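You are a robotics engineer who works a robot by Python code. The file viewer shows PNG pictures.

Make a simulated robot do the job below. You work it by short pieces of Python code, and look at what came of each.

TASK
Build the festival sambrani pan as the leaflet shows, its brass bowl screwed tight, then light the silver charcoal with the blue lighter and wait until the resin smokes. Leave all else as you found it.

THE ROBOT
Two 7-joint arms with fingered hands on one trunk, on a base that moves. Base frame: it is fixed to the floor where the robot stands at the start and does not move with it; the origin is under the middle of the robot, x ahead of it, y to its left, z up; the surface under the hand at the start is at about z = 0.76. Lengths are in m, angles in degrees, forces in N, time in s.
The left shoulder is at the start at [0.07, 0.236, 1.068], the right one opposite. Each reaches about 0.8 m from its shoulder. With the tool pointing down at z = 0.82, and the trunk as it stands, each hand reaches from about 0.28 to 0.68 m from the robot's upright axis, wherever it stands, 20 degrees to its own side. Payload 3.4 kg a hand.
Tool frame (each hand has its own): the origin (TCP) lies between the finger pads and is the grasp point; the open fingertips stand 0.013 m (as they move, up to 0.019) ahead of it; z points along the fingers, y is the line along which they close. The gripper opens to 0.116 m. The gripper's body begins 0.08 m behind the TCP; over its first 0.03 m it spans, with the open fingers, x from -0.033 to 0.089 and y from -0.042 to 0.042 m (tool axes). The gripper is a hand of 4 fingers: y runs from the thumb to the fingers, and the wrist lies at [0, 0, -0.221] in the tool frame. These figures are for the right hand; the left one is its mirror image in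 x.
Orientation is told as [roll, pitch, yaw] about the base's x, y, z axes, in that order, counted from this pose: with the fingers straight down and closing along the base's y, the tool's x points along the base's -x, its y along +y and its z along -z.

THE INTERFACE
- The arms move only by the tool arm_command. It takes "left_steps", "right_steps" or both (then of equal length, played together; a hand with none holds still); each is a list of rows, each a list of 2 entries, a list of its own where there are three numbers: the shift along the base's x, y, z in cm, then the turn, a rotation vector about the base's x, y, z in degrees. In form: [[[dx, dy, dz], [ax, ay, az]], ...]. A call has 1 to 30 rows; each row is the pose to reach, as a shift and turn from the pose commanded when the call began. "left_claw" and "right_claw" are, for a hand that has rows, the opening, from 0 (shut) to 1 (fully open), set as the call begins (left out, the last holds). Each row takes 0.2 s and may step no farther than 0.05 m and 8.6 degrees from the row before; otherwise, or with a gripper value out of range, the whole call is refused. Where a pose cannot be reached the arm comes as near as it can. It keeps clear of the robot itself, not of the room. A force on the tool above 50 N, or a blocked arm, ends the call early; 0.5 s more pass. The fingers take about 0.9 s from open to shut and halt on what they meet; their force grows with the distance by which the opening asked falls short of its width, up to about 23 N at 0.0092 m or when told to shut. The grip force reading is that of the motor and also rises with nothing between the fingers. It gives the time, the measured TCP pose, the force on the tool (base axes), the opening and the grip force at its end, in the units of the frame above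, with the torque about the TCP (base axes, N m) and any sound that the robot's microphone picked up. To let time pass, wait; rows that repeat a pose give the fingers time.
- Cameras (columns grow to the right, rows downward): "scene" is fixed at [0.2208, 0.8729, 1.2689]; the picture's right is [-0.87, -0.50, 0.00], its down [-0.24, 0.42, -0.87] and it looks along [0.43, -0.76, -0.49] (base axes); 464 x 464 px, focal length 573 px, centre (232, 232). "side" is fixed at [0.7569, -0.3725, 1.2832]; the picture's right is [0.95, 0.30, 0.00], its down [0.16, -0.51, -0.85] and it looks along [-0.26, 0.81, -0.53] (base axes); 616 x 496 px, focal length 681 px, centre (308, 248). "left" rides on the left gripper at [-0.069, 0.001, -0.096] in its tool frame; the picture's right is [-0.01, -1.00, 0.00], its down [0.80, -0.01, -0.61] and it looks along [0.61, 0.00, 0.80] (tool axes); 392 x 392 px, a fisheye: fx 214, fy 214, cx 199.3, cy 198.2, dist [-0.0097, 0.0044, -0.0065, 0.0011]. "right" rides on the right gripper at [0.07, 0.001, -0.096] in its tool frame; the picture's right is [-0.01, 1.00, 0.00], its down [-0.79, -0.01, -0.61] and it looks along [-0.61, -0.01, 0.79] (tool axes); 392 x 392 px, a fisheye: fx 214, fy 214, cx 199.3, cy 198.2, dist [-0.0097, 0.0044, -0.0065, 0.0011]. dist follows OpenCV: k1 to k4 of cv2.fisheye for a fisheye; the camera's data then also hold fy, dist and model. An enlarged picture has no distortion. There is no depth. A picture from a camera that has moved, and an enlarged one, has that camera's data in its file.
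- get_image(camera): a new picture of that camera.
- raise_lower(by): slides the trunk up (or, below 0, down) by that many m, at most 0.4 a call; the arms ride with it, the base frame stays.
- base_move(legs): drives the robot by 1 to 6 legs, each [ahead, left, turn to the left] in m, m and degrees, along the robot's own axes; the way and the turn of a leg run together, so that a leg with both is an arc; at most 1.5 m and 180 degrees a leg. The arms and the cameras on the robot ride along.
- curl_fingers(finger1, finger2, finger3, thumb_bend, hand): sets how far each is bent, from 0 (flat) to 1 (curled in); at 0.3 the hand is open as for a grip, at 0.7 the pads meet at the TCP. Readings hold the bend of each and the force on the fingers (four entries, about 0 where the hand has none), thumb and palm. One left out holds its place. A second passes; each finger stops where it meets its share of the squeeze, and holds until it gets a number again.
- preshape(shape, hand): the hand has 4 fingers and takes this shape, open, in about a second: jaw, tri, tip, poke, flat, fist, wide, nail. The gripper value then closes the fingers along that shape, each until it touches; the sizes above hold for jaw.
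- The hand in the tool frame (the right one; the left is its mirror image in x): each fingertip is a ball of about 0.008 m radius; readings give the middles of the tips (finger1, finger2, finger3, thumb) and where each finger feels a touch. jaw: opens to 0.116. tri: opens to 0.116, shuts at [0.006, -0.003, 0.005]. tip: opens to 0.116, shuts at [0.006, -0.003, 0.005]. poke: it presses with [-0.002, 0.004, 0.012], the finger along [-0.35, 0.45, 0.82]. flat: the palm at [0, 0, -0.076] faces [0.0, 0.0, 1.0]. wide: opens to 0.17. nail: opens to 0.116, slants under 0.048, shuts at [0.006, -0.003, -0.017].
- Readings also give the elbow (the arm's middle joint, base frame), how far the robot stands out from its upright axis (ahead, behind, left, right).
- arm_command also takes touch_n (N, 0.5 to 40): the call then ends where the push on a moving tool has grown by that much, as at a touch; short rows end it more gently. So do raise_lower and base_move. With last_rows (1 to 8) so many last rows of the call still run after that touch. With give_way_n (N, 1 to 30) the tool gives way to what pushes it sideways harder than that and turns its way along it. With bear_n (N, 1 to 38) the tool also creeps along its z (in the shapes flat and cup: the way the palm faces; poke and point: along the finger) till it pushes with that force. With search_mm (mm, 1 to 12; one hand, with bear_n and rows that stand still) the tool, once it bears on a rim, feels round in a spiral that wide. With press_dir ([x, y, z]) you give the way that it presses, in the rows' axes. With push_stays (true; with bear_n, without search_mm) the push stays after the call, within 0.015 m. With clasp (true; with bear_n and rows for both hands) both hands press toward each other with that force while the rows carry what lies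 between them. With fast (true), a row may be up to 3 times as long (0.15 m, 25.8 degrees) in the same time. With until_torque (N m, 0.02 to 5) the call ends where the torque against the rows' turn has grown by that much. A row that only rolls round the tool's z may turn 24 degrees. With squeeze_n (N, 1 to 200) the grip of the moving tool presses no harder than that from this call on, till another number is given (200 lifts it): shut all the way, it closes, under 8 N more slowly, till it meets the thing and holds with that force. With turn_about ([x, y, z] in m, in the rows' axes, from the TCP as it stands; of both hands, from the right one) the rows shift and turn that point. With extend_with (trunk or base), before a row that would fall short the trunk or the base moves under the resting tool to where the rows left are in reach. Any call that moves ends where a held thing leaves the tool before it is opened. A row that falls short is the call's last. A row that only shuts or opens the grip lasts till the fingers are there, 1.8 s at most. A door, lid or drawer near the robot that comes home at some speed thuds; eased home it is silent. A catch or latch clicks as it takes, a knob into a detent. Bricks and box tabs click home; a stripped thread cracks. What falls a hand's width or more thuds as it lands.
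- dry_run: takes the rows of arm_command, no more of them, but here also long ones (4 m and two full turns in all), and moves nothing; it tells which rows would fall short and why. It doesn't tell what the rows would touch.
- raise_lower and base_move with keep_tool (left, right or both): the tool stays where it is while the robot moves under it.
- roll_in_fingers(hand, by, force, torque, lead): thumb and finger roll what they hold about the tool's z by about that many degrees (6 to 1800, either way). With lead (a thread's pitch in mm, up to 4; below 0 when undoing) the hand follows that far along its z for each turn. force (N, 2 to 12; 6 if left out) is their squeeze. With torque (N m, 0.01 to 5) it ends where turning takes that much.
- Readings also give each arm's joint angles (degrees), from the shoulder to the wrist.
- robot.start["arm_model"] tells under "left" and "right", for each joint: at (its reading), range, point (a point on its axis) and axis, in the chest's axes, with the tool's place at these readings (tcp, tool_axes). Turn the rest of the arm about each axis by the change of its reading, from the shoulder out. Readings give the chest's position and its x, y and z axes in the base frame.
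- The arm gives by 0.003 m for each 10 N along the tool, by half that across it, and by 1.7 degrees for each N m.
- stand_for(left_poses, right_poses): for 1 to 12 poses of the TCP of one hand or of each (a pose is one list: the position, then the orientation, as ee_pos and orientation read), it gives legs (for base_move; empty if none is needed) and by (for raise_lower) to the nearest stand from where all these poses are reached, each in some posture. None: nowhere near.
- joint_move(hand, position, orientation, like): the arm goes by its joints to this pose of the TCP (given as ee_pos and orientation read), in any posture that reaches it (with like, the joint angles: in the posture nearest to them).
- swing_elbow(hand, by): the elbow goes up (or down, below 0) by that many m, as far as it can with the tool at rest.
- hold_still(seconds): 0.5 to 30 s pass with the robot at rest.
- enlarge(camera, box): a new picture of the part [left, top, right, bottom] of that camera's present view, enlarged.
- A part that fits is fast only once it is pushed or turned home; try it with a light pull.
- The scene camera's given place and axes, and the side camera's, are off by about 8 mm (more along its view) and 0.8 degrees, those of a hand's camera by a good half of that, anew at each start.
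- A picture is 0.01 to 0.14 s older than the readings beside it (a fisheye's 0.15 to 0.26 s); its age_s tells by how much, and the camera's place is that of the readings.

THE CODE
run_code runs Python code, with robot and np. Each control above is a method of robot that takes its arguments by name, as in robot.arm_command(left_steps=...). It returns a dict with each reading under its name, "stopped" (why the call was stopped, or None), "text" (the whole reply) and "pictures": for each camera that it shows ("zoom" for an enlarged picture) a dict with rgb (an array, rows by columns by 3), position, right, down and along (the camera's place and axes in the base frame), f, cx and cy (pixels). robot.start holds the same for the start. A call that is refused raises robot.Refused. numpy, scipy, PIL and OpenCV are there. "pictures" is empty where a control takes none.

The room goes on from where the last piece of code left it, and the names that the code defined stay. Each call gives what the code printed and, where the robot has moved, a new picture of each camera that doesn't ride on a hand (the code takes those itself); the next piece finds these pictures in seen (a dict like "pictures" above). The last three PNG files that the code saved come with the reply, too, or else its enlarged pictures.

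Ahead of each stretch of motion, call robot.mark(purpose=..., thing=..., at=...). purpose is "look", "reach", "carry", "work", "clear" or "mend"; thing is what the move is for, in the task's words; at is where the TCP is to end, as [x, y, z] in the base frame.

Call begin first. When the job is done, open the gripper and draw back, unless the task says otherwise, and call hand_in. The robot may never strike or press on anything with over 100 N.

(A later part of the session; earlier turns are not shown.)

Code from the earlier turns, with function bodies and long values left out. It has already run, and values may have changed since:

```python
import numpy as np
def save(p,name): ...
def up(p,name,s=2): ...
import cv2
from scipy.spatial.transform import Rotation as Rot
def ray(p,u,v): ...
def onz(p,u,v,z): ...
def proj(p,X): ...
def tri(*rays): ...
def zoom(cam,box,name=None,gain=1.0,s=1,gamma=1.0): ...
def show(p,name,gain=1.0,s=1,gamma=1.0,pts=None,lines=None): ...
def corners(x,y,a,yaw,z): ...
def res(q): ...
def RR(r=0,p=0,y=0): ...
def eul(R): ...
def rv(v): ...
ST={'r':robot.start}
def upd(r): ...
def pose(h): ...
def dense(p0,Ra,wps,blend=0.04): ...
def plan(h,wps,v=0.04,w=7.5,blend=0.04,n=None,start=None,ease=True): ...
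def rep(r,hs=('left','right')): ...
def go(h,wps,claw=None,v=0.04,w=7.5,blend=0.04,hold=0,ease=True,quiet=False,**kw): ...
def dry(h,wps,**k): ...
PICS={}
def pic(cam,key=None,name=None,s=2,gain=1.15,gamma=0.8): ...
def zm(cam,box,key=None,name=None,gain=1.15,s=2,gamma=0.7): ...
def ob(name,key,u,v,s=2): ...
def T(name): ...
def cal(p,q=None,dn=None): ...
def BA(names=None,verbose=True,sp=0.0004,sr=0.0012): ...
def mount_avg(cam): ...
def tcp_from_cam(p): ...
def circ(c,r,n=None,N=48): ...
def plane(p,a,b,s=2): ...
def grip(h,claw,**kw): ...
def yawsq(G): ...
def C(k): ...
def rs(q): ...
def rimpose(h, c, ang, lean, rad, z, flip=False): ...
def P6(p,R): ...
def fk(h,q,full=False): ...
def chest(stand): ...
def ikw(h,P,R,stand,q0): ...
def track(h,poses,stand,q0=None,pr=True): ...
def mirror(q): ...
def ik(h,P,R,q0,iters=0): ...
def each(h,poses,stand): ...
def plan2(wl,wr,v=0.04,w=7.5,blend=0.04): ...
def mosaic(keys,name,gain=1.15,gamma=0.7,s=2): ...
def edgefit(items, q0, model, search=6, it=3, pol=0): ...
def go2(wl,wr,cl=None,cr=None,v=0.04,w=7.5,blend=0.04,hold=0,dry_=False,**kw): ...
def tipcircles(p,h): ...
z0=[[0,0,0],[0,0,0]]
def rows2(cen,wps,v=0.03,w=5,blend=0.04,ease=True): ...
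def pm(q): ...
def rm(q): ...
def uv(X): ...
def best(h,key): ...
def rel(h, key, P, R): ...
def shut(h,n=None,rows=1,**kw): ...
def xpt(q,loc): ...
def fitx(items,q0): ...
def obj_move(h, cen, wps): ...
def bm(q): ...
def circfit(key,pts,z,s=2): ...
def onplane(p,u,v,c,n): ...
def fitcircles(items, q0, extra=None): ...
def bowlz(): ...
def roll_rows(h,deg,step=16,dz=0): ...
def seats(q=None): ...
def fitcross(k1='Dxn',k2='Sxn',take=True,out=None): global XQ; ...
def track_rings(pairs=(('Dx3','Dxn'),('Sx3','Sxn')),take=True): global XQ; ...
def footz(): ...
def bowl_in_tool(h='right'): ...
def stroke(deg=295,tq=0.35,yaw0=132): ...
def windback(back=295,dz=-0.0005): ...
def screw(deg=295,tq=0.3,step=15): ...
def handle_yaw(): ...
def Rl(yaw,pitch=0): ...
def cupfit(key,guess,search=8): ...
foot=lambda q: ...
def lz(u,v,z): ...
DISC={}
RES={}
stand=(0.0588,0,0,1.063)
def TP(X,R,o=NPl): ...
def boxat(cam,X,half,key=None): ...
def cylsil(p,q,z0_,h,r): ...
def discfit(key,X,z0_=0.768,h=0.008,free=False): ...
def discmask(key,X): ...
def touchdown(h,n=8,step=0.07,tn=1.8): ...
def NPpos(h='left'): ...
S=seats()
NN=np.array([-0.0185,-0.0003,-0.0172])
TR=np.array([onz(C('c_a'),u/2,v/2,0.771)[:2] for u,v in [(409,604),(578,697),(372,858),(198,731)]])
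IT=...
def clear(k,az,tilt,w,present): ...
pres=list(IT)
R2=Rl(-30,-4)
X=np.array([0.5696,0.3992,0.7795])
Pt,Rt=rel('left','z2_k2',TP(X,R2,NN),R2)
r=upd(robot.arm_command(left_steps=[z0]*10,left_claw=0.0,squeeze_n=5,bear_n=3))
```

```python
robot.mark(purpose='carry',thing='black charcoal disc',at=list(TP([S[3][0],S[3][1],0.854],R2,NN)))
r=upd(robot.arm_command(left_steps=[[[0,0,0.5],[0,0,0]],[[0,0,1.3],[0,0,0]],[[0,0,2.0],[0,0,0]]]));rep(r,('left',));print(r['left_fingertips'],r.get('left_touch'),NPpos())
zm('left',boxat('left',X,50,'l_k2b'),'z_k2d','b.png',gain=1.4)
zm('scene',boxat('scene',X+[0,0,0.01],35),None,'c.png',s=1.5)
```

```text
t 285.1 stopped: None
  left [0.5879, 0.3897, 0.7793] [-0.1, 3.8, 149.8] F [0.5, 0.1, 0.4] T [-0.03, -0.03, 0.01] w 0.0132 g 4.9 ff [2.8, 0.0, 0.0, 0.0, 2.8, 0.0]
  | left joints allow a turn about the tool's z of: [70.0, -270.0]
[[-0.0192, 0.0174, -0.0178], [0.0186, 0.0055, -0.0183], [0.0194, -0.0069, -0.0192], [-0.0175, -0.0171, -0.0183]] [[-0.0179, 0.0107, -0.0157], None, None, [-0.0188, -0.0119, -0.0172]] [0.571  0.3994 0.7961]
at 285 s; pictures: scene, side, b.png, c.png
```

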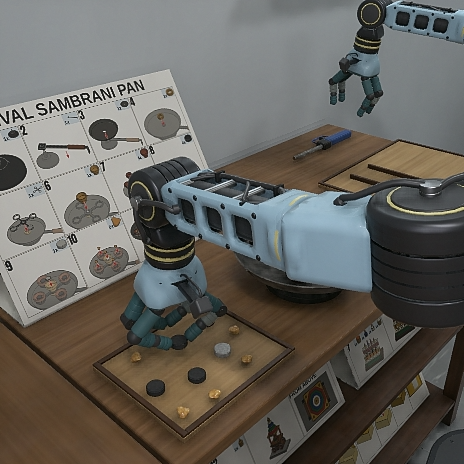

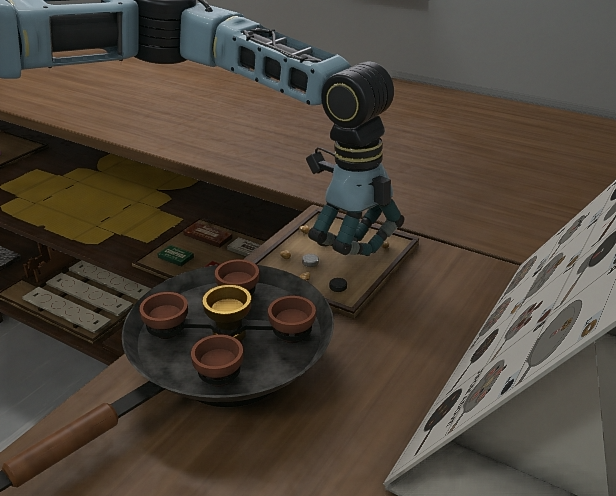

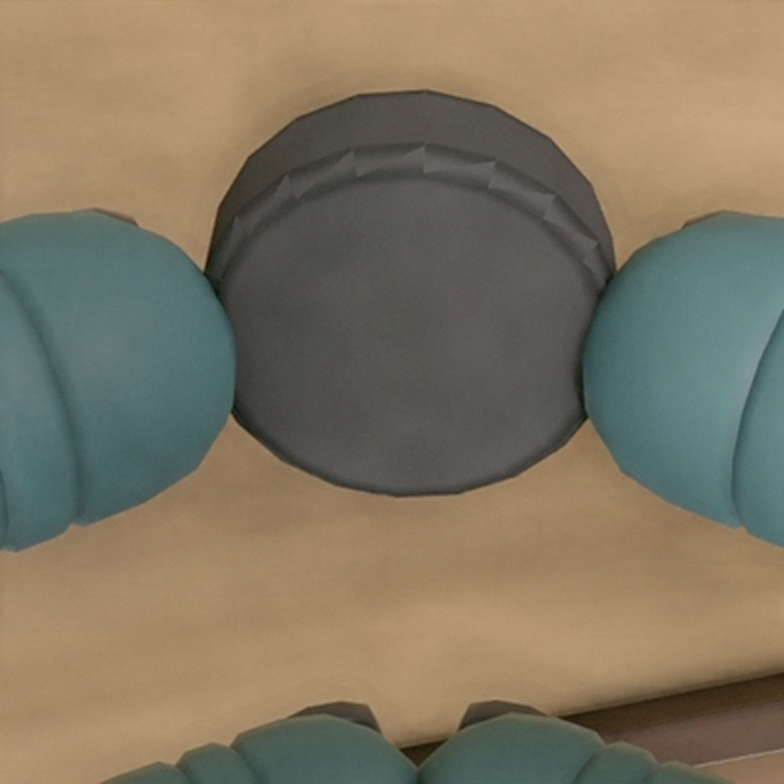

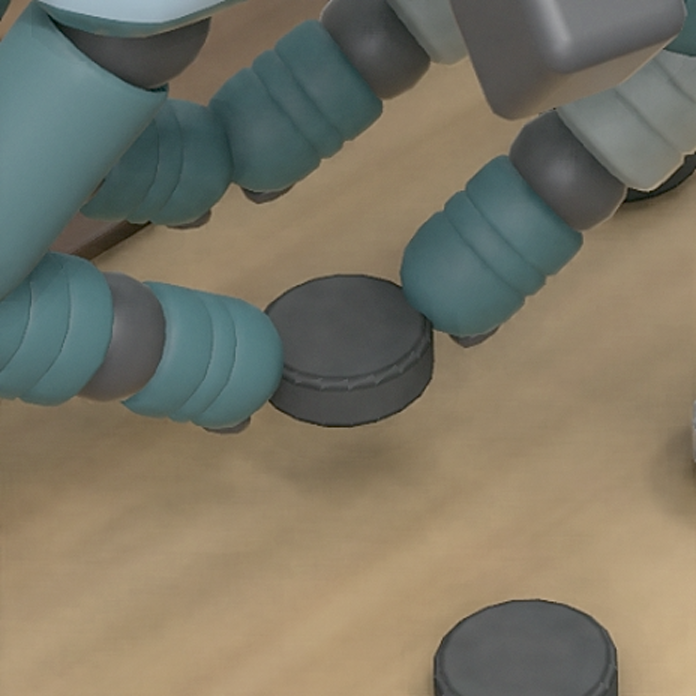

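```python
BOWL=np.array([0.5005,0.1515]);S=seats()
CUPS={i:(S[i][:2],0.8438) for i in range(4)};CUPS['b']=(BOWL,0.856)
def clear2(k,az,tilt,y0,hgt):
    R=Rl(az,-tilt);c=np.array([*CUPS[k][0],CUPS[k][1]+hgt]);T=c-R@NN;m=(1,None)
    for x in(-0.019,0.019):
        for sgn in(1,-1):
            for y in np.linspace(y0-0.004 if x<0 else 0.006,y0,4):
                for d in np.linspace(0,0.045,10):
                    P_=T+R@np.array([x,sgn*(y+d*0.85),-0.017-d*0.53]);rad=0.0085+0.004*d/0.045
                    for o,(cc,zz) in CUPS.items():
                        if o==k and x<0: continue
                        m=min(m,(np.hypot(max(np.linalg.norm(P_[:2]-cc)-0.0249,0),max(P_[2]-zz,0))-rad,str(o)))
    return round(float(m[0])*1000,1),m[1]
for k in CUPS:
    for tilt in(4,12):
        print(k,tilt,[(az,*clear2(k,az,tilt,0.022,0.0095)) for az in range(-60,76,15)])
# disc in the tool frame
tp,tR=tcp_from_cam(PICS['z_k2d']);Xd=tp+tR@NN
for dz in(0.008,0.009,0.010):
    try:
        q,n,e=edgefit([('z_k2d',lambda u:110<u[0]<300)],[Xd[0],Xd[1]],lambda q:[circ([q[0],q[1],Xd[2]-dz+0.0062],0.0115,N=60)],search=12)
        print(dz,tR.T@(np.array([*q,Xd[2]-dz+0.0035])-tp),n,e)
    except Exception as ex: print(ex)
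```

```text
0 4 [(-60, -0.8, 'b'), (-45, 4.0, 'b'), (-30, 9.1, '0'), (-15, 9.1, '0'), (0, 9.1, '0'), (15, 9.1, '0'), (30, 9.1, '0'), (45, 9.1, '0'), (60, 9.1, '0'), (75, 4.6, 'b')]
0 12 [(-60, -1.4, 'b'), (-45, 2.6, 'b'), (-30, 11.3, 'b'), (-15, 12.5, '0'), (0, 12.5, '0'), (15, 12.5, '0'), (30, 12.5, '0'), (45, 12.5, '0'), (60, 11.9, 'b'), (75, 3.2, 'b')]
1 4 [(-60, -4.8, 'b'), (-45, -8.5, 'b'), (-30, -6.6, 'b'), (-15, -3.5, 'b'), (0, 0.6, 'b'), (15, -1.6, 'b'), (30, -0.5, 'b'), (45, 4.3, 'b'), (60, 9.1, '1'), (75, 9.1, '1')]
1 12 [(-60, -1.9, 'b'), (-45, -3.6, 'b'), (-30, -2.6, 'b'), (-15, 1.1, 'b'), (0, 0.9, 'b'), (15, -1.8, 'b'), (30, -1.1, 'b'), (45, 2.9, 'b'), (60, 11.6, 'b'), (75, 12.5, '1')]
2 4 [(-60, 0.7, 'b'), (-45, -2.8, 'b'), (-30, -6.6, 'b'), (-15, -8.3, 'b'), (0, -4.7, 'b'), (15, -1.9, 'b'), (30, -4.7, 'b'), (45, -8.5, 'b'), (60, -6.6, 'b'), (75, -3.2, 'b')]
2 12 [(-60, 1.0, 'b'), (-45, 1.5, 'b'), (-30, -2.0, 'b'), (-15, -3.5, 'b'), (0, -1.9, 'b'), (15, 0.3, 'b'), (30, -1.9, 'b'), (45, -3.6, 'b'), (60, -2.4, 'b'), (75, 1.3, 'b')]
3 4 [(-60, 9.1, '3'), (-45, 9.1, '3'), (-30, 9.1, '3'), (-15, 4.4, 'b'), (0, -0.3, 'b'), (15, -1.5, 'b'), (30, 0.5, 'b'), (45, -3.2, 'b'), (60, -6.6, 'b'), (75, -8.5, 'b')]
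3 12 [(-60, 12.5, '3'), (-45, 12.5, '3'), (-30, 11.7, 'b'), (-15, 3.1, 'b'), (0, -0.9, 'b'), (15, -1.7, 'b'), (30, 0.8, 'b'), (45, 1.3, 'b'), (60, -2.4, 'b'), (75, -3.6, 'b')]
b 4 [(-60, 9.1, 'b'), (-45, 9.1, 'b'), (-30, 9.1, 'b'), (-15, 9.1, 'b'), (0, 9.1, 'b'), (15, 9.1, 'b'), (30, 9.1, 'b'), (45, 9.1, 'b'), (60, 9.1, 'b'), (75, 9.1, 'b')]
b 12 [(-60, 12.5, 'b'), (-45, 12.5, 'b'), (-30, 12.5, 'b'), (-15, 12.5, 'b'), (0, 12.5, 'b'), (15, 12.5, 'b'), (30, 12.5, 'b'), (45, 12.5, 'b'), (60, 12.5, 'b'), (75, 12.5, 'b')]
0.008 [-0.0194  0.0001 -0.0128] 27 0.24462122995955232
0.009 [-0.0186  0.0001 -0.0117] 33 0.480092588322808
0.01 [-0.0178  0.0001 -0.0106] 34 0.6207182432309882
at 285 s; pictures: none, as the robot has not moved
```

```python
def carry(k,R,hgt=0.0105,off=np.array([0.001,-0.001]),top=0.892,o=None,v=0.035,extra=()):
    o=NN if o is None else o
    p,Ra=pose('left');n0=p+Ra@o
    X=np.array([*(CUPS[k][0]+off),CUPS[k][1]+hgt])
    Rm=lambda t:Rot.from_rotvec(Rot.from_matrix(R@Ra.T).as_rotvec()*t).as_matrix()@Ra
    d=X[:2]-n0[:2];L=np.linalg.norm(d);d/=L
    dist=np.linalg.norm(n0[:2]-BOWL)
    a=np.array([*(n0[:2]+d*np.clip(dist-0.19,0,0.08)),top-0.012])
    b=np.array([*(X[:2]-d*0.01),top])
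    wps=[(TP(a,Rm(0.25),o),Rm(0.25)),(TP(b,R,o),R),(TP(X+[0,0,0.018],R,o),R),(TP(X,R,o),R)]
    return go('left',wps,v=v,blend=0.025,hold=1)
Rc=Rl(-32,-4)
robot.mark(purpose='carry',thing='black charcoal disc',at=list(TP([*S[3][:2],0.8543],Rc,NN)))
r=carry(3,Rc);print(r['left_fingertips'],r.get('left_touch'),NPpos())
pic('left','l_c3','a.png')
zm('side',boxat('side',[*S[3][:2],0.85],55),None,'b.png',s=1.5)
```

```text
t 288.2 stopped: None
  left [0.5344, 0.0744, 0.838] [0.0, 4.2, 148.0] F [0.5, 0.1, -0.6] T [0.0, 0.0, 0.0] w 0.0131 g 5.1 ff [2.7, 0.0, 0.1, 0.1, 2.7, 0.0]
  | left joints allow a turn about the tool's z of: [110.0, -230.0]
[[-0.0192, 0.0174, -0.0178], [0.0186, 0.0055, -0.0183], [0.0194, -0.0069, -0.0192], [-0.0175, -0.0171, -0.0183]] [[-0.018, 0.0114, -0.0164], None, None, [-0.0188, -0.0111, -0.0174]] [0.5177 0.0847 0.8547]
at 288 s; pictures: scene, side, a.png, b.png
```

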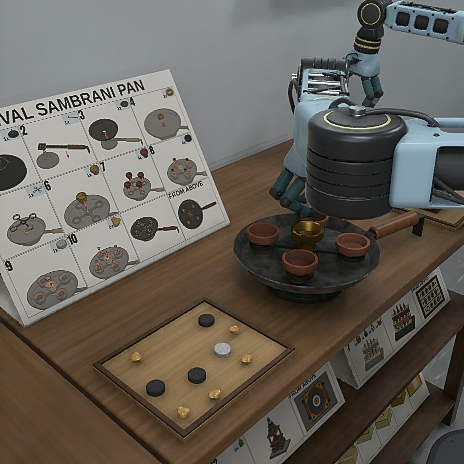

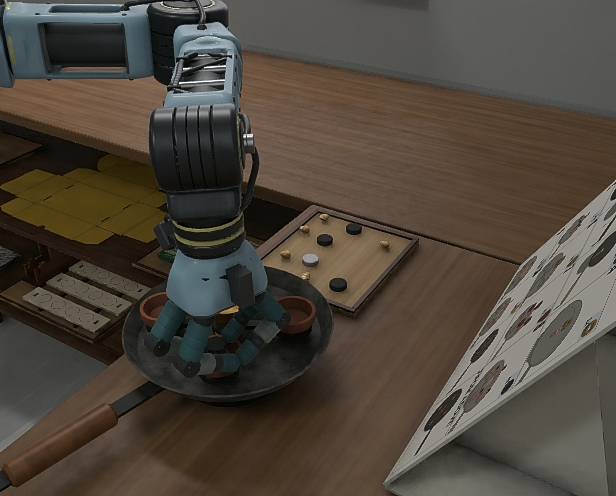

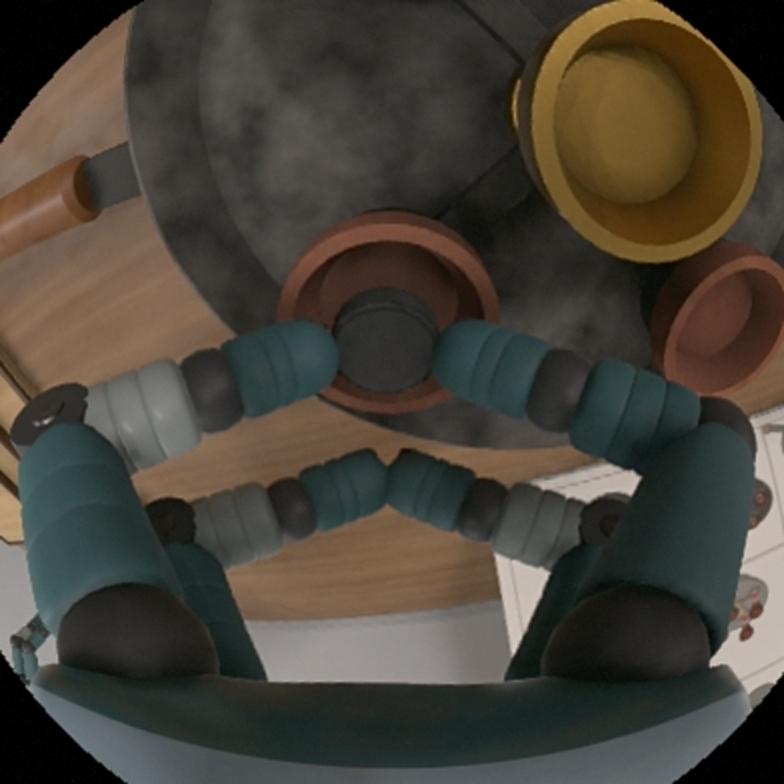

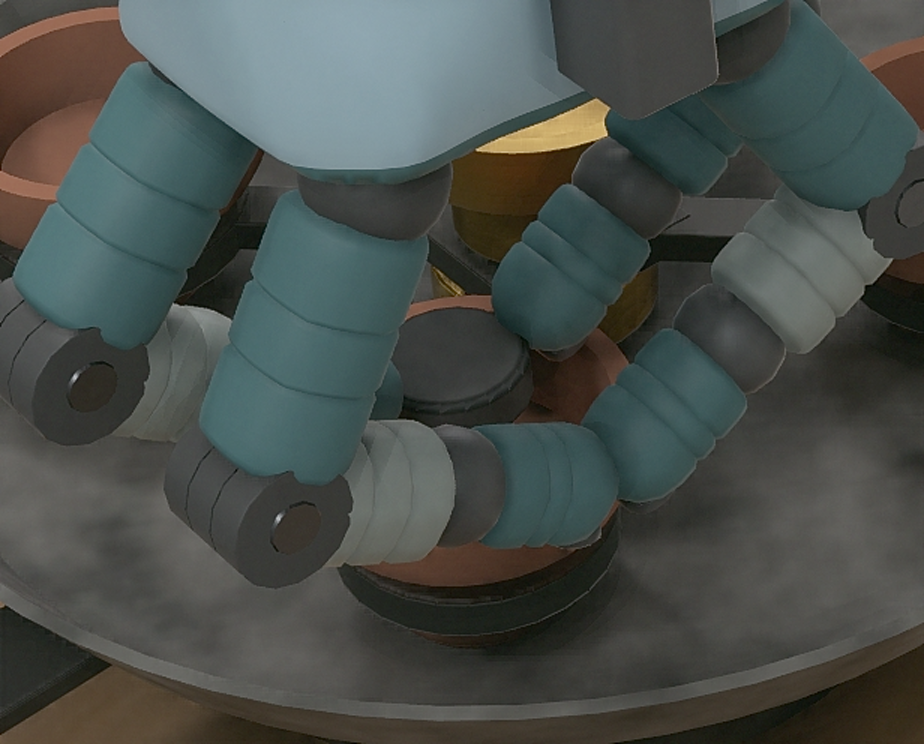

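```python
def rimcheck(k,key,half=66):
    X=np.array([*CUPS[k][0],CUPS[k][1]]);zm('left',boxat('left',X,half),key)
    tp,tR=tcp_from_cam(PICS[key]);t=np.array(ST['r']['left_fingertips']);n=tp+tR@((t[0]+t[3])/2)
    tips=[proj(C(key),tp+tR@t[i]) for i in(0,3)];vv=np.mean([u[1] for u in tips]);uu=np.mean([u[0] for u in tips])
    mask=lambda u:u[1]<vv-62 or (u[1]>vv+45 and abs(u[0]-uu)<60)
    q,nn,e=edgefit([(key,mask)],X+[0.001,-0.001,0],lambda a:[circ(a,0.0249,N=60),circ(a,0.0214,N=60)],search=7,it=4)
    show(C(key),'a.png',1.4,2,0.7,lines=[circ(q,0.0249),circ(q,0.0214)])
    print('rim',q,nn,round(e,2),'tips-rim',n-q);return n-q
d=rimcheck(3,'z_c3')
```

```text
rim [0.5157 0.0857 0.8483] 36 0.41 tips-rim [ 0.0007 -0.0012  0.0062]
at 288 s; pictures: a.png
```

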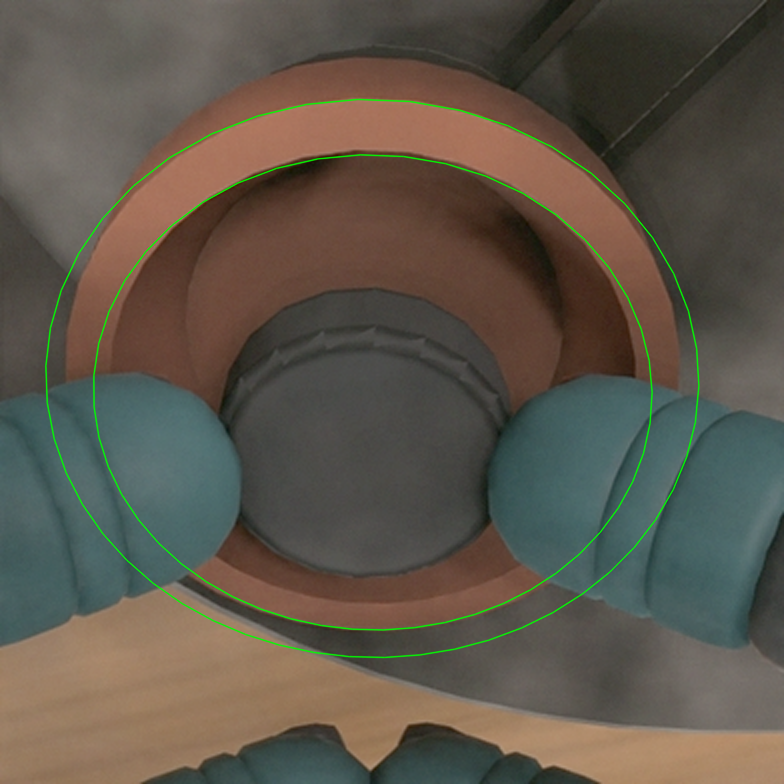

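```python
def rimcheck(k,key,half=66,new=True):
    X=np.array([*CUPS[k][0],CUPS[k][1]])
    if new: zm('left',boxat('left',X,half),key)
    p=C(key);tp,tR=tcp_from_cam(PICS[key]);t=np.array(ST['r']['left_fingertips']);n=tp+tR@((t[0]+t[3])/2)
    tips=[proj(p,tp+tR@t[i]) for i in(0,3)];vv=np.mean([u[1] for u in tips]);uu=np.mean([u[0] for u in tips])
    mask=lambda u:u[1]<vv-56 or (u[1]>vv+48 and abs(u[0]-uu)<60)
    img=cv2.GaussianBlur(np.asarray(p['rgb']).astype(np.float32),(0,0),1.2)
    g=np.sqrt((cv2.Sobel(img,cv2.CV_32F,1,0)**2+cv2.Sobel(img,cv2.CV_32F,0,1)**2).sum(2));g=np.minimum(g,np.percentile(g,95))
    base=np.array(circ([0,0,0],0.0249,N=60)+circ([0,0,0],0.0214,N=60));A=np.array([p['right'],p['down'],p['along']]);bs=(-1,None)
    ok=np.array([mask(proj(p,X+b)) for b in base]);base=base[ok]
    for dx in np.arange(-0.004,0.0041,0.0005):
      for dy in np.arange(-0.004,0.0041,0.0005):
        for dz in np.arange(-0.004,0.0031,0.0007):
            Y=(base+X+[dx,dy,dz]-p['position'])@A.T;u=np.clip((p['cx']+p['f']*Y[:,0]/Y[:,2]).astype(int),0,g.shape[1]-1);v=np.clip((p['cy']+p['f']*Y[:,1]/Y[:,2]).astype(int),0,g.shape[0]-1)
            s=g[v,u].sum()
            if s>bs[0]: bs=(s,X+[dx,dy,dz])
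    q,nn,e=edgefit([(key,mask)],bs[1],lambda a:[circ(a,0.0249,N=60),circ(a,0.0214,N=60)],search=2.5,it=3)
    show(p,'a.png',1.4,2,0.7,lines=[circ(q,0.0249),circ(q,0.0214)])
    print('rim',q,nn,round(e,2),'tips-rim',n-q);return n-q
d=rimcheck(3,'z_c3',new=False)
```

```text
rim [0.5172 0.0847 0.8426] 69 0.22 tips-rim [-0.0008 -0.0002  0.0118]
at 288 s; pictures: a.png
```

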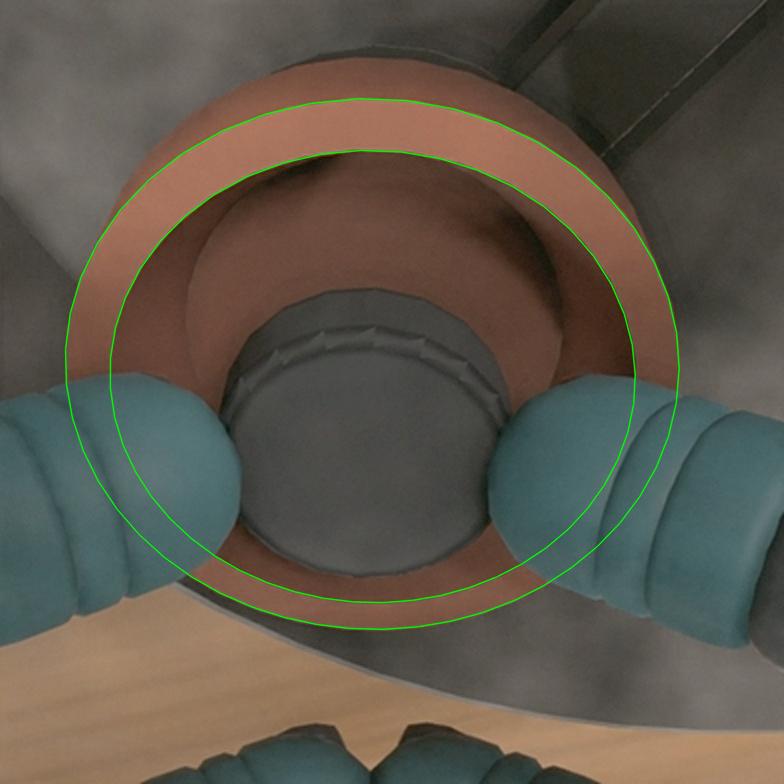

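```python
r=upd(robot.arm_command(left_steps=[[[0.06,0.02,-0.17],[0,0,0]]]));rep(r,('left',))
robot.mark(purpose='clear',thing='black charcoal disc',at=list(pose('left')[0]+[0,0,0.035]))
r=grip('left',0.24);print(r['text'][-300:])
zm('left',boxat('left',[*S[3][:2],0.843],66),'z_c3b','a.png',gain=1.4)
```

```text
t 288.9 stopped: None
  left [0.535, 0.0745, 0.837] [0.0, 4.2, 148.0] F [-0.5, -0.1, 0.0] T [0.01, -0.02, 0.01] w 0.0131 g 5.1 ff [2.7, 0.0, 0.1, 0.0, 2.7, 0.1]
  | left joints allow a turn about the tool's z of: [110.0, -230.0]
t 290.1 stopped: None
  left [0.535, 0.0745, 0.8373] [0.0, 4.2, 148.0] F [0.3, -0.9, 0.2] T [0.0, 0.03, 0.01] w 0.0274 g 0.0 ff [0.8, 0.0, 0.0, 0.0, 0.0, 0.0]
  | left joints allow a turn about the tool's z of: [110.0, -230.0]
  tips [[-0.0184, 0.0221, -0.0168], [0.019, 0.0211, -0.0172], [0.0191, -0.0223, -0.0171], [-0.0183, -0.0217, -0.0172]]
allow a turn about the tool's z of: [110.0, -230.0]
trunk travel left (down, up): [-0.574, 0.366]
robot x, y, heading: [0.0587, 0.0002, -0.1]
stands out: [0.658, 0.263, 0.414, 0.529]
chest position: [0.0624, -0.0021, 1.0668]
chest axes: [[1.0, 0.0, -0.003], [0.0, 1.0, 0.0011], [0.003, -0.0011, 1.0]]
at 290 s; pictures: scene, side, a.png
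```

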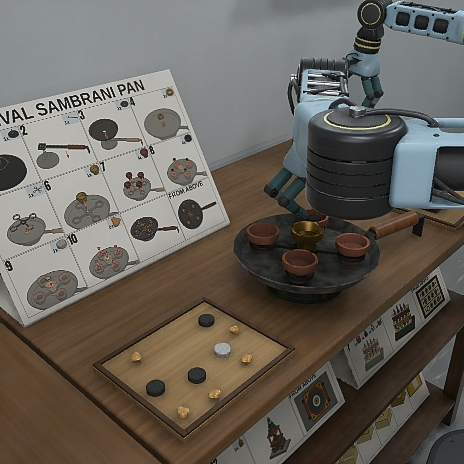

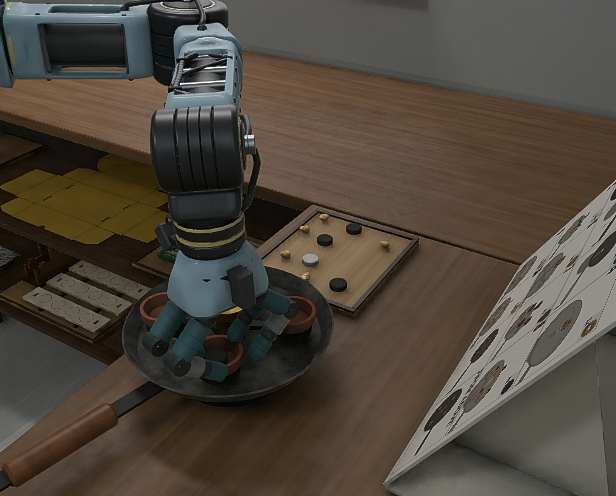

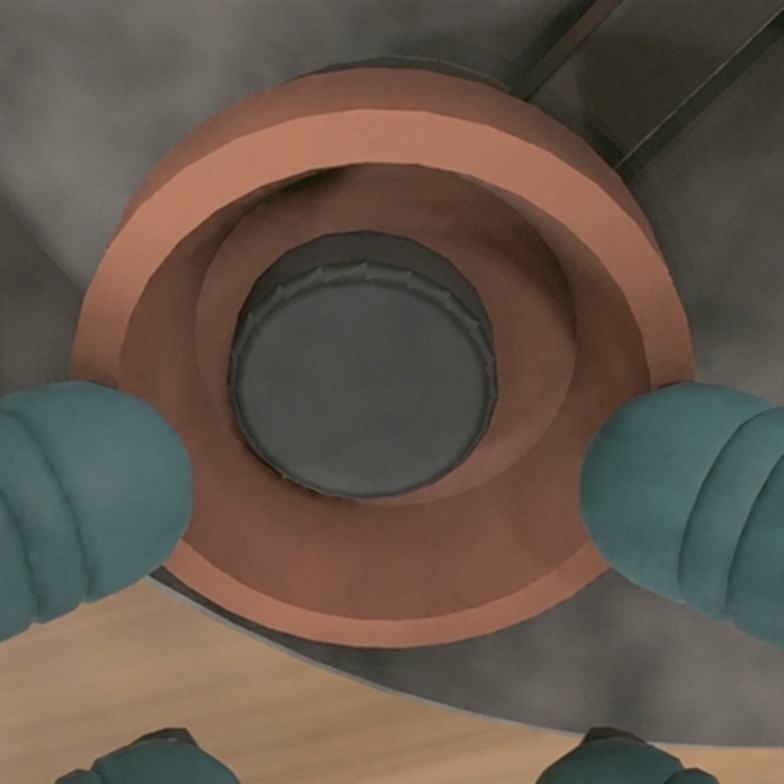

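```python
def goto_item(X,R,claw,top=0.89,z=0.7805,thing='black charcoal disc',v=0.04):
    p,Ra=pose('left');n0=p+Ra@NN;X=np.array([X[0],X[1],z])
    Rm=lambda t:Rot.from_rotvec(Rot.from_matrix(R@Ra.T).as_rotvec()*t).as_matrix()@Ra
    d=X[:2]-n0[:2];d/=np.linalg.norm(d);dist=np.linalg.norm(X[:2]-BOWL)
    robot.mark(purpose='reach',thing=thing,at=list(TP(X-[0,0,0.003],R,NN)))
    b=np.array([*(X[:2]-d*np.clip(dist-0.19,0,0.08)),top-0.012])
    wps=[(TP(n0+[0,0,0.02],Ra,NN),Ra),(TP([*(n0[:2]+d*0.012),max(top,n0[2]+0.03)],Rm(0.05),NN),Rm(0.05)),(TP(b,Rm(0.9),NN),Rm(0.9)),(TP(X+[0,0,0.03],R,NN),R),(TP(X,R,NN),R)]
    return go('left',wps,claw=claw,v=v,blend=0.02,hold=1)
def discrel(key,z0_=0.768):
    tp,tR=tcp_from_cam(pic('left','tmp'));X=tp+tR@NN;X[2]=0.773
    zm('left',boxat('left',X,50,'tmp'),key)
    q,e=discfit(key,X,z0_=z0_,h=0.006)
    tp,tR=tcp_from_cam(PICS[key]);n=tp+tR@NN
    show(C(key),'a.png',1.4,2,0.7,lines=[circ([q[0],q[1],z0_+0.006],q[2])])
    print('disc',q,round(e,2),'tips',n,'disc-tips',q[:2]-n[:2]);return q[:2]-n[:2]
Rk=Rl(15,-7)
print(clear('k1',15,7,0.033,['k3','k4','ag','r1','r2','r3','r4','r5']))
r=goto_item([0.5752,0.3233],Rk,None)
d=discrel('z_k1e')
```

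```text
(-0.2, 'rim')
t 293.1 stopped: None
  left [0.5945, 0.3287, 0.7649] [0.2, 6.8, -165.2] F [-0.1, 0.3, 0.4] T [-0.01, 0.01, 0.03] w 0.0276 g 0.0 ff [0.1, 0.1, 0.1, 0.1, 0.0, 0.1]
  | left joints allow a turn about the tool's z of: [130.0, -210.0]
disc [0.5748 0.323  0.0115 0.006 ] 0.88 tips [0.5754 0.3227 0.7795] disc-tips [-0.0006  0.0003]
at 293 s; pictures: scene, side, a.png
```

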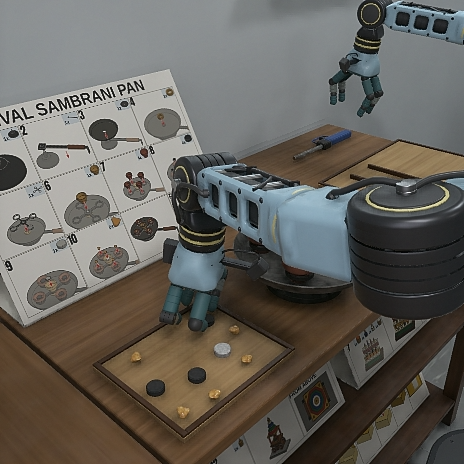

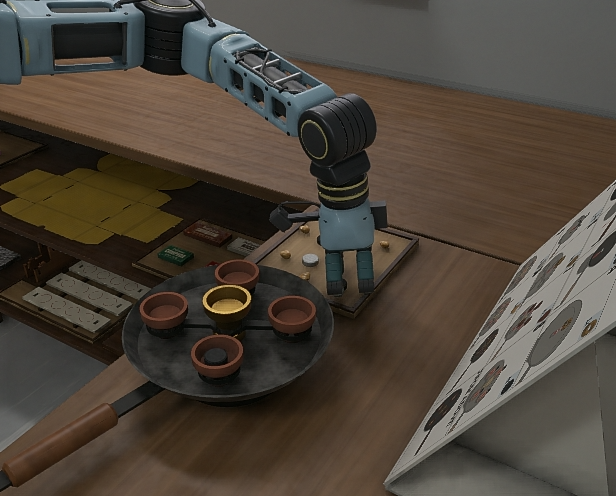

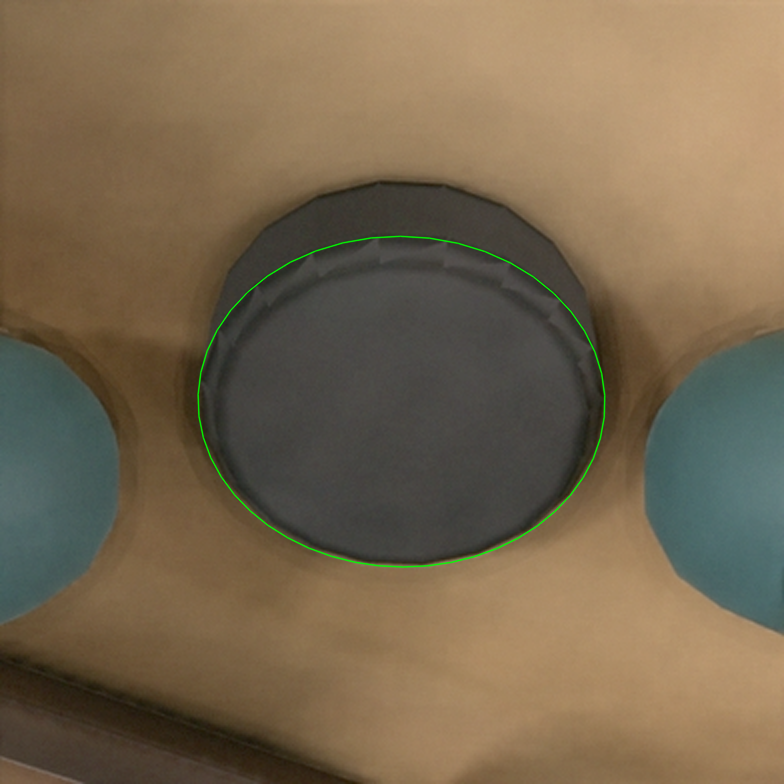

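```python
def pinch(d,down=0.22,sq=5,bear=3):
    rows=[[[d[0]*100,d[1]*100,-down*0.6],[0,0,0]]]+[[[d[0]*100,d[1]*100,-down],[0,0,0]]]*2
    r=upd(robot.arm_command(left_steps=rows,bear_n=bear));rep(r,('left',))
    ff=r['left_finger forces'];k=0
    while ff[0]+ff[4]<2 and k<3:
        r=upd(robot.arm_command(left_steps=[[[0,0,-0.06],[0,0,0]]]*2,bear_n=bear));rep(r,('left',));ff=r['left_finger forces'];k+=1
    r=upd(robot.arm_command(left_steps=[z0]*9,left_claw=0.0,squeeze_n=sq,bear_n=bear));rep(r,('left',));print(r['left_fingertips'],r.get('left_touch'),NPpos());return r
def liftup(thing,at):
    robot.mark(purpose='carry',thing=thing,at=list(at))
    r=upd(robot.arm_command(left_steps=[[[0,0,0.5],[0,0,0]],[[0,0,1.3],[0,0,0]],[[0,0,2.1],[0,0,0]]]));rep(r,('left',));print(r['left_fingertips'],r.get('left_touch'))
    return r['stopped'] is None and r['left_finger forces'][0]>1.5 and r['left_finger forces'][4]>1.5
for k in range(4): CUPS[k]=(S[k][:2],0.8428)
CUPS['b']=(BOWL,0.855)
r=pinch(d)
if r['left_gripper_force']>3.5:
    ok=liftup('black charcoal disc',TP([*S[0][:2],0.853],Rk,NN))
    zm('left',[143,122,243,222],'z_h','b.png',gain=1.4)
    if ok:
        r=carry(0,Rk,hgt=0.011,off=np.array([0.0003,-0.001]))
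        d=rimcheck(0,'z_c0')
```

```text
t 293.8 stopped: None
  left [0.5947, 0.3293, 0.7633] [0.1, 7.0, -165.1] F [0.2, 0.6, 2.9] T [-0.04, 0.12, 0.01] w 0.0279 g 0.0 ff [1.6, 0.0, 0.0, 0.1, 2.5, 0.0]
  | left joints allow a turn about the tool's z of: [130.0, -210.0]
t 295.9 stopped: None
  left [0.5953, 0.3291, 0.7615] [0.0, 6.9, -165.2] F [-0.6, 0.8, 3.8] T [0.0, 0.08, 0.0] w 0.0131 g 5.5 ff [2.7, 0.1, 0.1, 0.0, 5.9, 0.0]
  | left joints allow a turn about the tool's z of: [130.0, -210.0]
[[-0.0193, 0.0169, -0.0184], [0.0198, 0.0057, -0.0193], [0.0195, -0.0059, -0.0187], [-0.0172, -0.0174, -0.0194]] [[-0.0181, 0.0104, -0.0172], None, None, [-0.0206, -0.0131, -0.0131]] [0.5755 0.3241 0.7781]
t 297.2 stopped: None
  left [0.5942, 0.3283, 0.7802] [0.1, 7.0, -165.2] F [-1.2, 0.3, -0.1] T [-0.02, -0.01, 0.0] w 0.0115 g 4.9 ff [0.0, 0.0, 0.0, 0.0, 0.0, 0.0]
  | left joints allow a turn about the tool's z of: [130.0, -210.0]
[[-0.0192, 0.0162, -0.0188], [0.0198, 0.0057, -0.0193], [0.0195, -0.0059, -0.0187], [-0.0189, -0.0153, -0.0192]] None
at 297 s; pictures: scene, side, b.png
```

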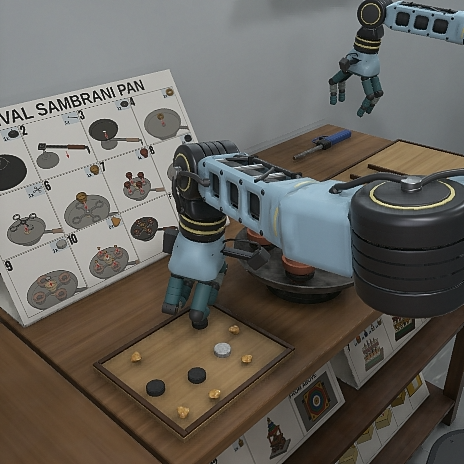

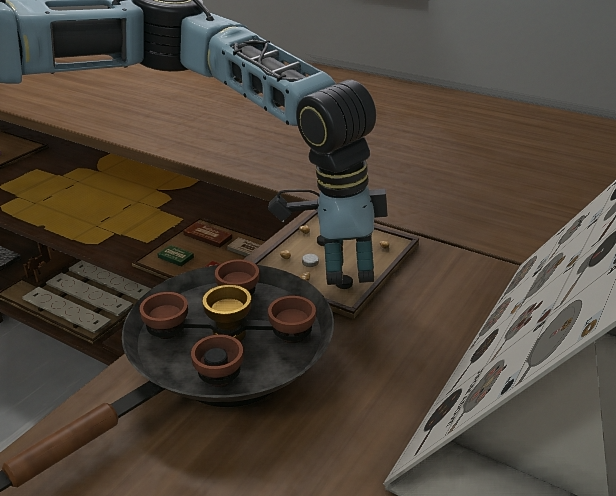

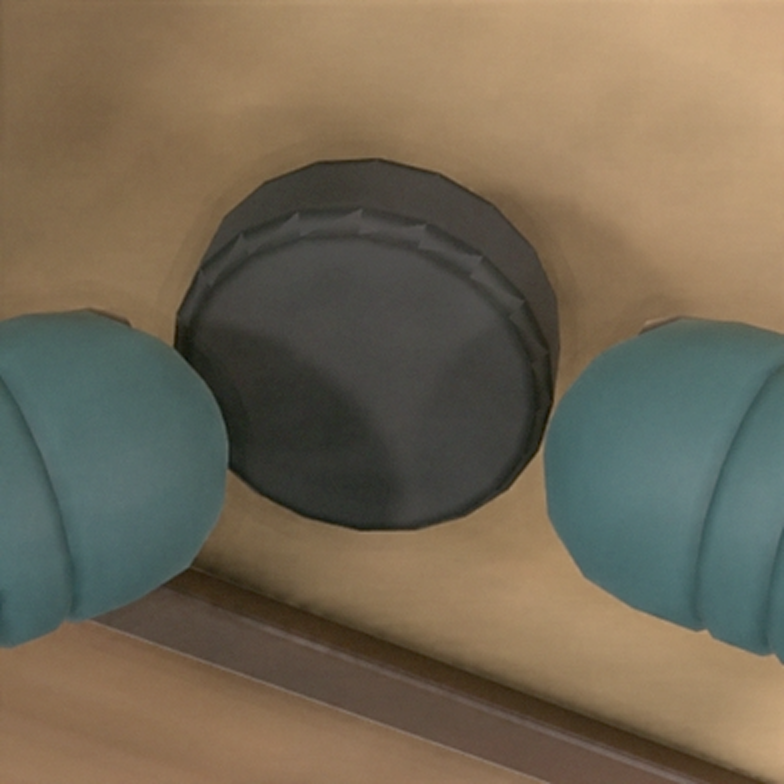

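```python
pic('left','l_x','b.png')
d=discrel('z_k1f')
print(ST['r']['left_fingertips'],ST['r']['left_gripper_width'])
zm('side',boxat('side',DISC['k1']+[0,0,0.01],35),None,'c.png',s=1.5)
```

```text
disc [0.5863 0.337  0.0166 0.006 ] 15.34 tips [0.5747 0.322  0.7956] disc-tips [0.0116 0.0151]
[[-0.0192, 0.0162, -0.0188], [0.0198, 0.0057, -0.0193], [0.0195, -0.0059, -0.0187], [-0.0189, -0.0153, -0.0192]] 0.0115
at 298 s; pictures: b.png, a.png, c.png
```

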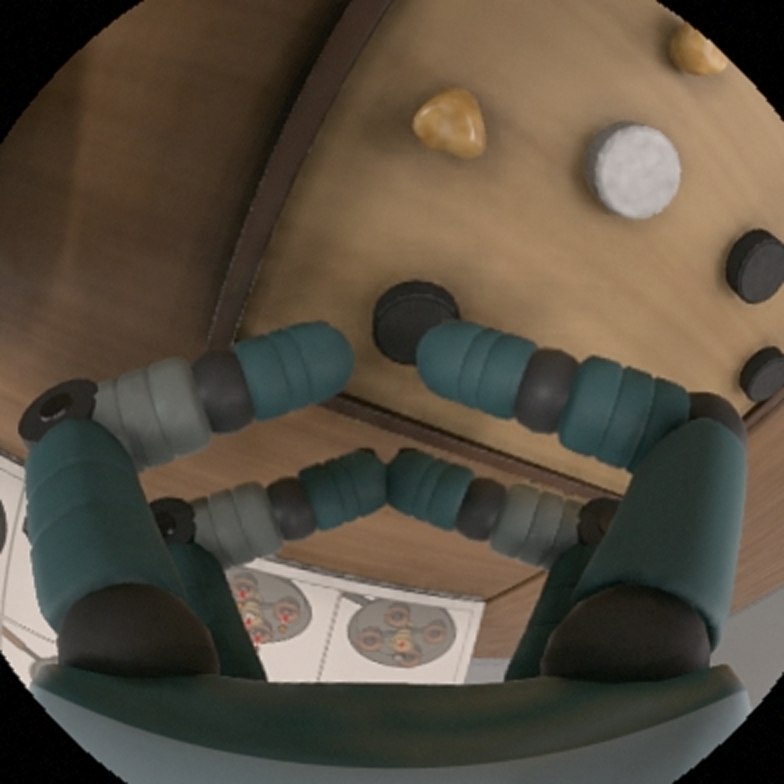

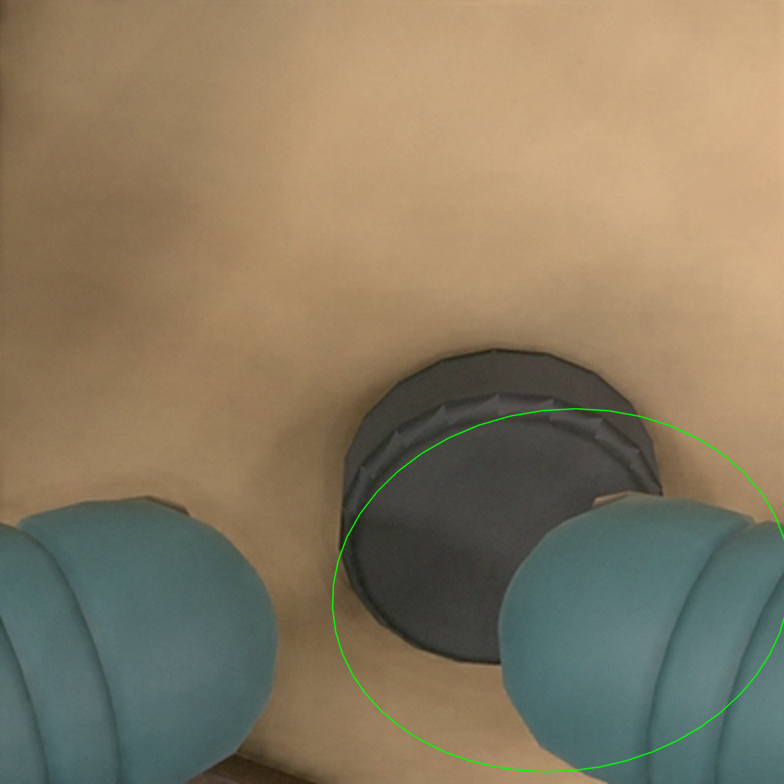

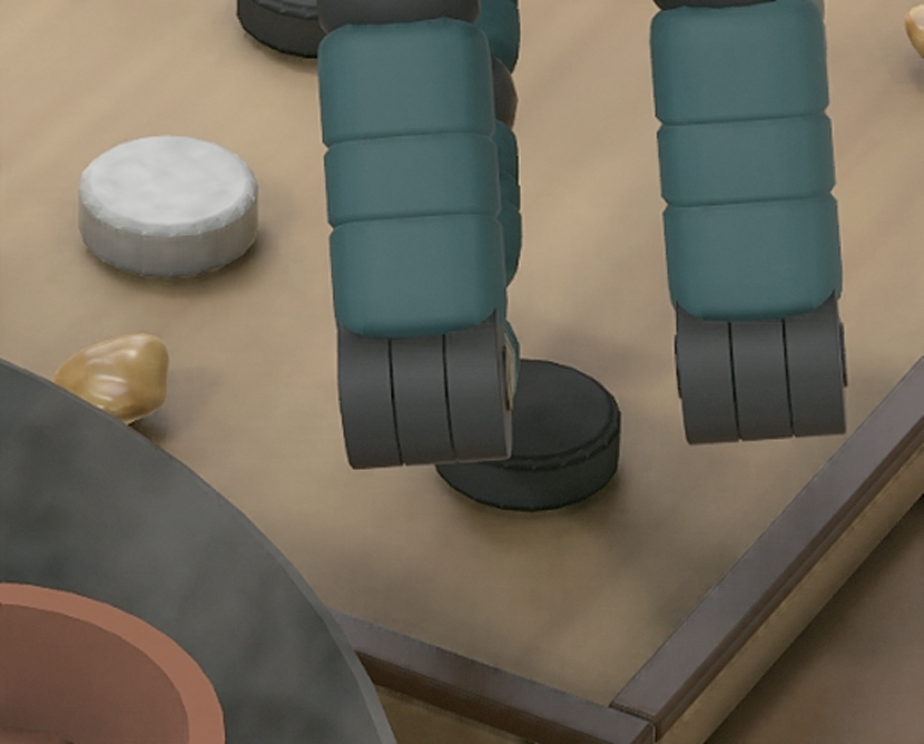

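```python
q=circfit('z_k1f',[(342,540),(360,468),(400,430),(497,395),(600,418),(500,663),(420,648),(365,600)],0.7745);print(q)
IT['k1']=(q[:2],0.0115,0.007)
IT['k3']=(np.array([0.5280,0.4220]),0.0115,0.007);IT['k4']=(np.array([0.5596,0.4644]),0.0115,0.007);IT['ag']=(np.array([0.5243,0.3663]),0.0115,0.007)
for k in RES: IT[k]=(RES[k][:2]+[0.0008,-0.0007],0.009,0.0115)
def clear(k,az,tilt,w,present):
    R=Rl(az,-tilt);c=np.array([*IT[k][0],0.7685+0.0085]);T=c-R@NN;m=(1,None)
    for x in(-0.019,0.019):
        for sgn in(1,-1):
            for y in np.linspace(IT[k][1]+0.005 if x<0 else 0.006,w/2+0.008,4):
                for d in np.linspace(0,0.045,10):
                    P_=T+R@np.array([x,sgn*(y+d*0.85),-0.017-d*0.53]);rad=0.0083+0.003*d/0.045
                    for o in present:
                        if o==k: continue
                        cc,r_,h_=IT[o];dh=max(np.linalg.norm(P_[:2]-cc)-r_,0);dv=max(P_[2]-0.7685-h_,0)
                        dd=np.hypot(dh,dv) if o[0]!='r' else np.linalg.norm(P_-[*cc,0.773])-0.0085
                        m=min(m,(dd-rad,o))
                    for i in range(4):
                        a,b=TR[i],TR[(i+1)%4];n=np.array([-(b-a)[1],(b-a)[0]]);n/=np.linalg.norm(n)
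                        if n@(TR.mean(0)-a)<0:n=-n
                        s=n@(P_[:2]-a)
                        m=min(m,(np.hypot(max(s,-0.007-s,0),max(P_[2]-0.7715,0))-rad,'rim'))
                for d in np.linspace(0,1,8):
                    P_=T+R@(np.array([x,sgn*(y+0.04),-0.042])*(1-d)+np.array([x,sgn*0.03,-0.09])*d)
                    m=min(m,(np.hypot(max(np.linalg.norm(P_[:2]-BOWL)-0.1127,0),P_[2]-0.824)-0.013,'pan'))
    return round(float(m[0])*1000,1),m[1]
pres=[k for k in IT if k!='k2']
for k in ['k1','k4','k3','ag']:
    print(k,[(az,*clear(k,az,1.5,0.029,pres)) for az in range(-80,101,10)]);pres.remove(k)
each('left',[(TP([*IT[k][0],0.777],Rl(a,-1.5),NN),Rl(a,-1.5)) for k,a in[('k1',80),('k4',75),('k3',-15),('ag',45)]]+[(TP([*S[k][:2],0.853],Rl(a,-2),NN),Rl(a,-2)) for k,a in[(1,75),(0,65),(2,-58)]],stand)
```

```text
[0.5811 0.3311 0.0114]
k1 [(-80, -2.0, 'rim'), (-70, -2.0, 'rim'), (-60, -2.0, 'rim'), (-50, -2.0, 'rim'), (-40, -2.0, 'rim'), (-30, -2.0, 'rim'), (-20, -2.0, 'rim'), (-10, -2.0, 'rim'), (0, -2.0, 'rim'), (10, -2.0, 'rim'), (20, -2.0, 'rim'), (30, -2.0, 'rim'), (40, -2.0, 'rim'), (50, -2.0, 'rim'), (60, -2.0, 'rim'), (70, -1.2, 'rim'), (80, -0.2, 'rim'), (90, 0.1, 'rim'), (100, 0.7, 'r1')]
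k4 [(-80, -3.7, 'k3'), (-70, -1.8, 'r5'), (-60, -0.6, 'rim'), (-50, -2.2, 'rim'), (-40, -2.9, 'rim'), (-30, -3.0, 'rim'), (-20, -3.0, 'rim'), (-10, -3.0, 'rim'), (0, -3.0, 'rim'), (10, -3.0, 'rim'), (20, -2.6, 'rim'), (30, -2.0, 'rim'), (40, -2.0, 'rim'), (50, -2.0, 'rim'), (60, -2.0, 'rim'), (70, 0.4, 'rim'), (80, 2.8, 'rim'), (90, -0.5, 'rim'), (100, -2.0, 'rim')]
k3 [(-80, -2.5, 'ag'), (-70, -5.2, 'ag'), (-60, -5.9, 'ag'), (-50, -3.7, 'ag'), (-40, -0.8, 'ag'), (-30, 3.5, 'ag'), (-20, 5.8, 'ag'), (-10, 3.5, 'ag'), (0, 3.1, 'ag'), (10, 4.5, 'ag'), (20, 6.0, 'r4'), (30, 6.1, 'r3'), (40, 1.5, 'r3'), (50, -2.6, 'r3'), (60, -4.8, 'r3'), (70, -3.9, 'r3'), (80, -0.3, 'r3'), (90, 4.1, 'r3'), (100, -0.8, 'r3')]
ag [(-80, -9.0, 'r1'), (-70, -10.4, 'r1'), (-60, -11.7, 'r1'), (-50, -11.5, 'r1'), (-40, -7.1, 'r1'), (-30, -1.8, 'r1'), (-20, 3.9, 'r1'), (-10, 0.5, 'r1'), (0, -3.3, 'r1'), (10, -4.5, 'r1'), (20, -2.5, 'r1'), (30, 1.6, 'r1'), (40, 6.4, 'r1'), (50, 5.7, 'r2'), (60, 1.2, 'r2'), (70, -3.1, 'r2'), (80, -6.0, 'r2'), (90, -6.3, 'r2'), (100, -3.8, 'r2')]
    left [0.585 0.35  0.76 ] [ 63.  55. -66.  82.  74. -90.  14.] err 0.0000 0.0 elbow [0.3  0.44 0.99]
    left [0.565 0.483 0.76 ] [ 61.  65. -64.  72.  77. -86. -10.] err 0.0000 0.0 elbow [0.26 0.47 1.01]
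    left [0.546 0.417 0.76 ] [ 59.  68. -65.  88.  79. -84. -88.] err 0.0000 0.0 elbow [0.24 0.48 1.01]
    left [0.538 0.379 0.76 ] [ 59.  67. -65.  95.  77. -86. -20.] err 0.0000 0.0 elbow [0.25 0.48 1.01]
    left [0.487 0.236 0.836] [  64.   58.  -62.  116.   79. -102.   39.] err 0.0000 0.0 elbow [0.29 0.45 1.  ]
    left [0.574 0.187 0.836] [  72.   38.  -66.   92.   74. -103.   23.] err 0.0000 0.0 elbow [0.35 0.39 1.  ]
    left [0.444 0.117 0.836] [  66.   42.  -66.  122.   78. -103.  -73.] err 0.0000 0.0 elbow [0.34 0.4  0.99]
at 298 s; pictures: none, as the robot has not moved
```

```python
Rk=Rl(92,-1.5)
X=np.array([0.5811,0.3311,0.7805])
robot.mark(purpose='mend',thing='black charcoal disc',at=list(TP(X-[0,0,0.003],Rk,NN)))
Rh=Rl(55,-4)
r=go('left',[(TP([0.578,0.327,0.799],Rh,NN),Rh),(TP(X+[0,0,0.016],Rk,NN),Rk),(TP(X,Rk,NN),Rk)],claw=0.26,v=0.015,w=8,blend=0.008,hold=1)
d=discrel('z_k1g')
pic('left',None,'b.png')
```

```text
t 300.7 stopped: None
  left [0.5822, 0.3493, 0.7646] [-0.3, 1.2, -87.9] F [0.3, -0.7, -0.1] T [0.02, -0.04, 0.0] w 0.0303 g 0.0 ff [0.0, 0.0, 0.0, 0.1, 0.0, 0.0]
  | left joints allow a turn about the tool's z of: [200.0, -140.0]
disc [0.5825 0.3318 0.0114 0.006 ] 0.57 tips [0.5832 0.3311 0.7793] disc-tips [-0.0007  0.0007]
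at 301 s; pictures: scene, side, a.png, b.png
```

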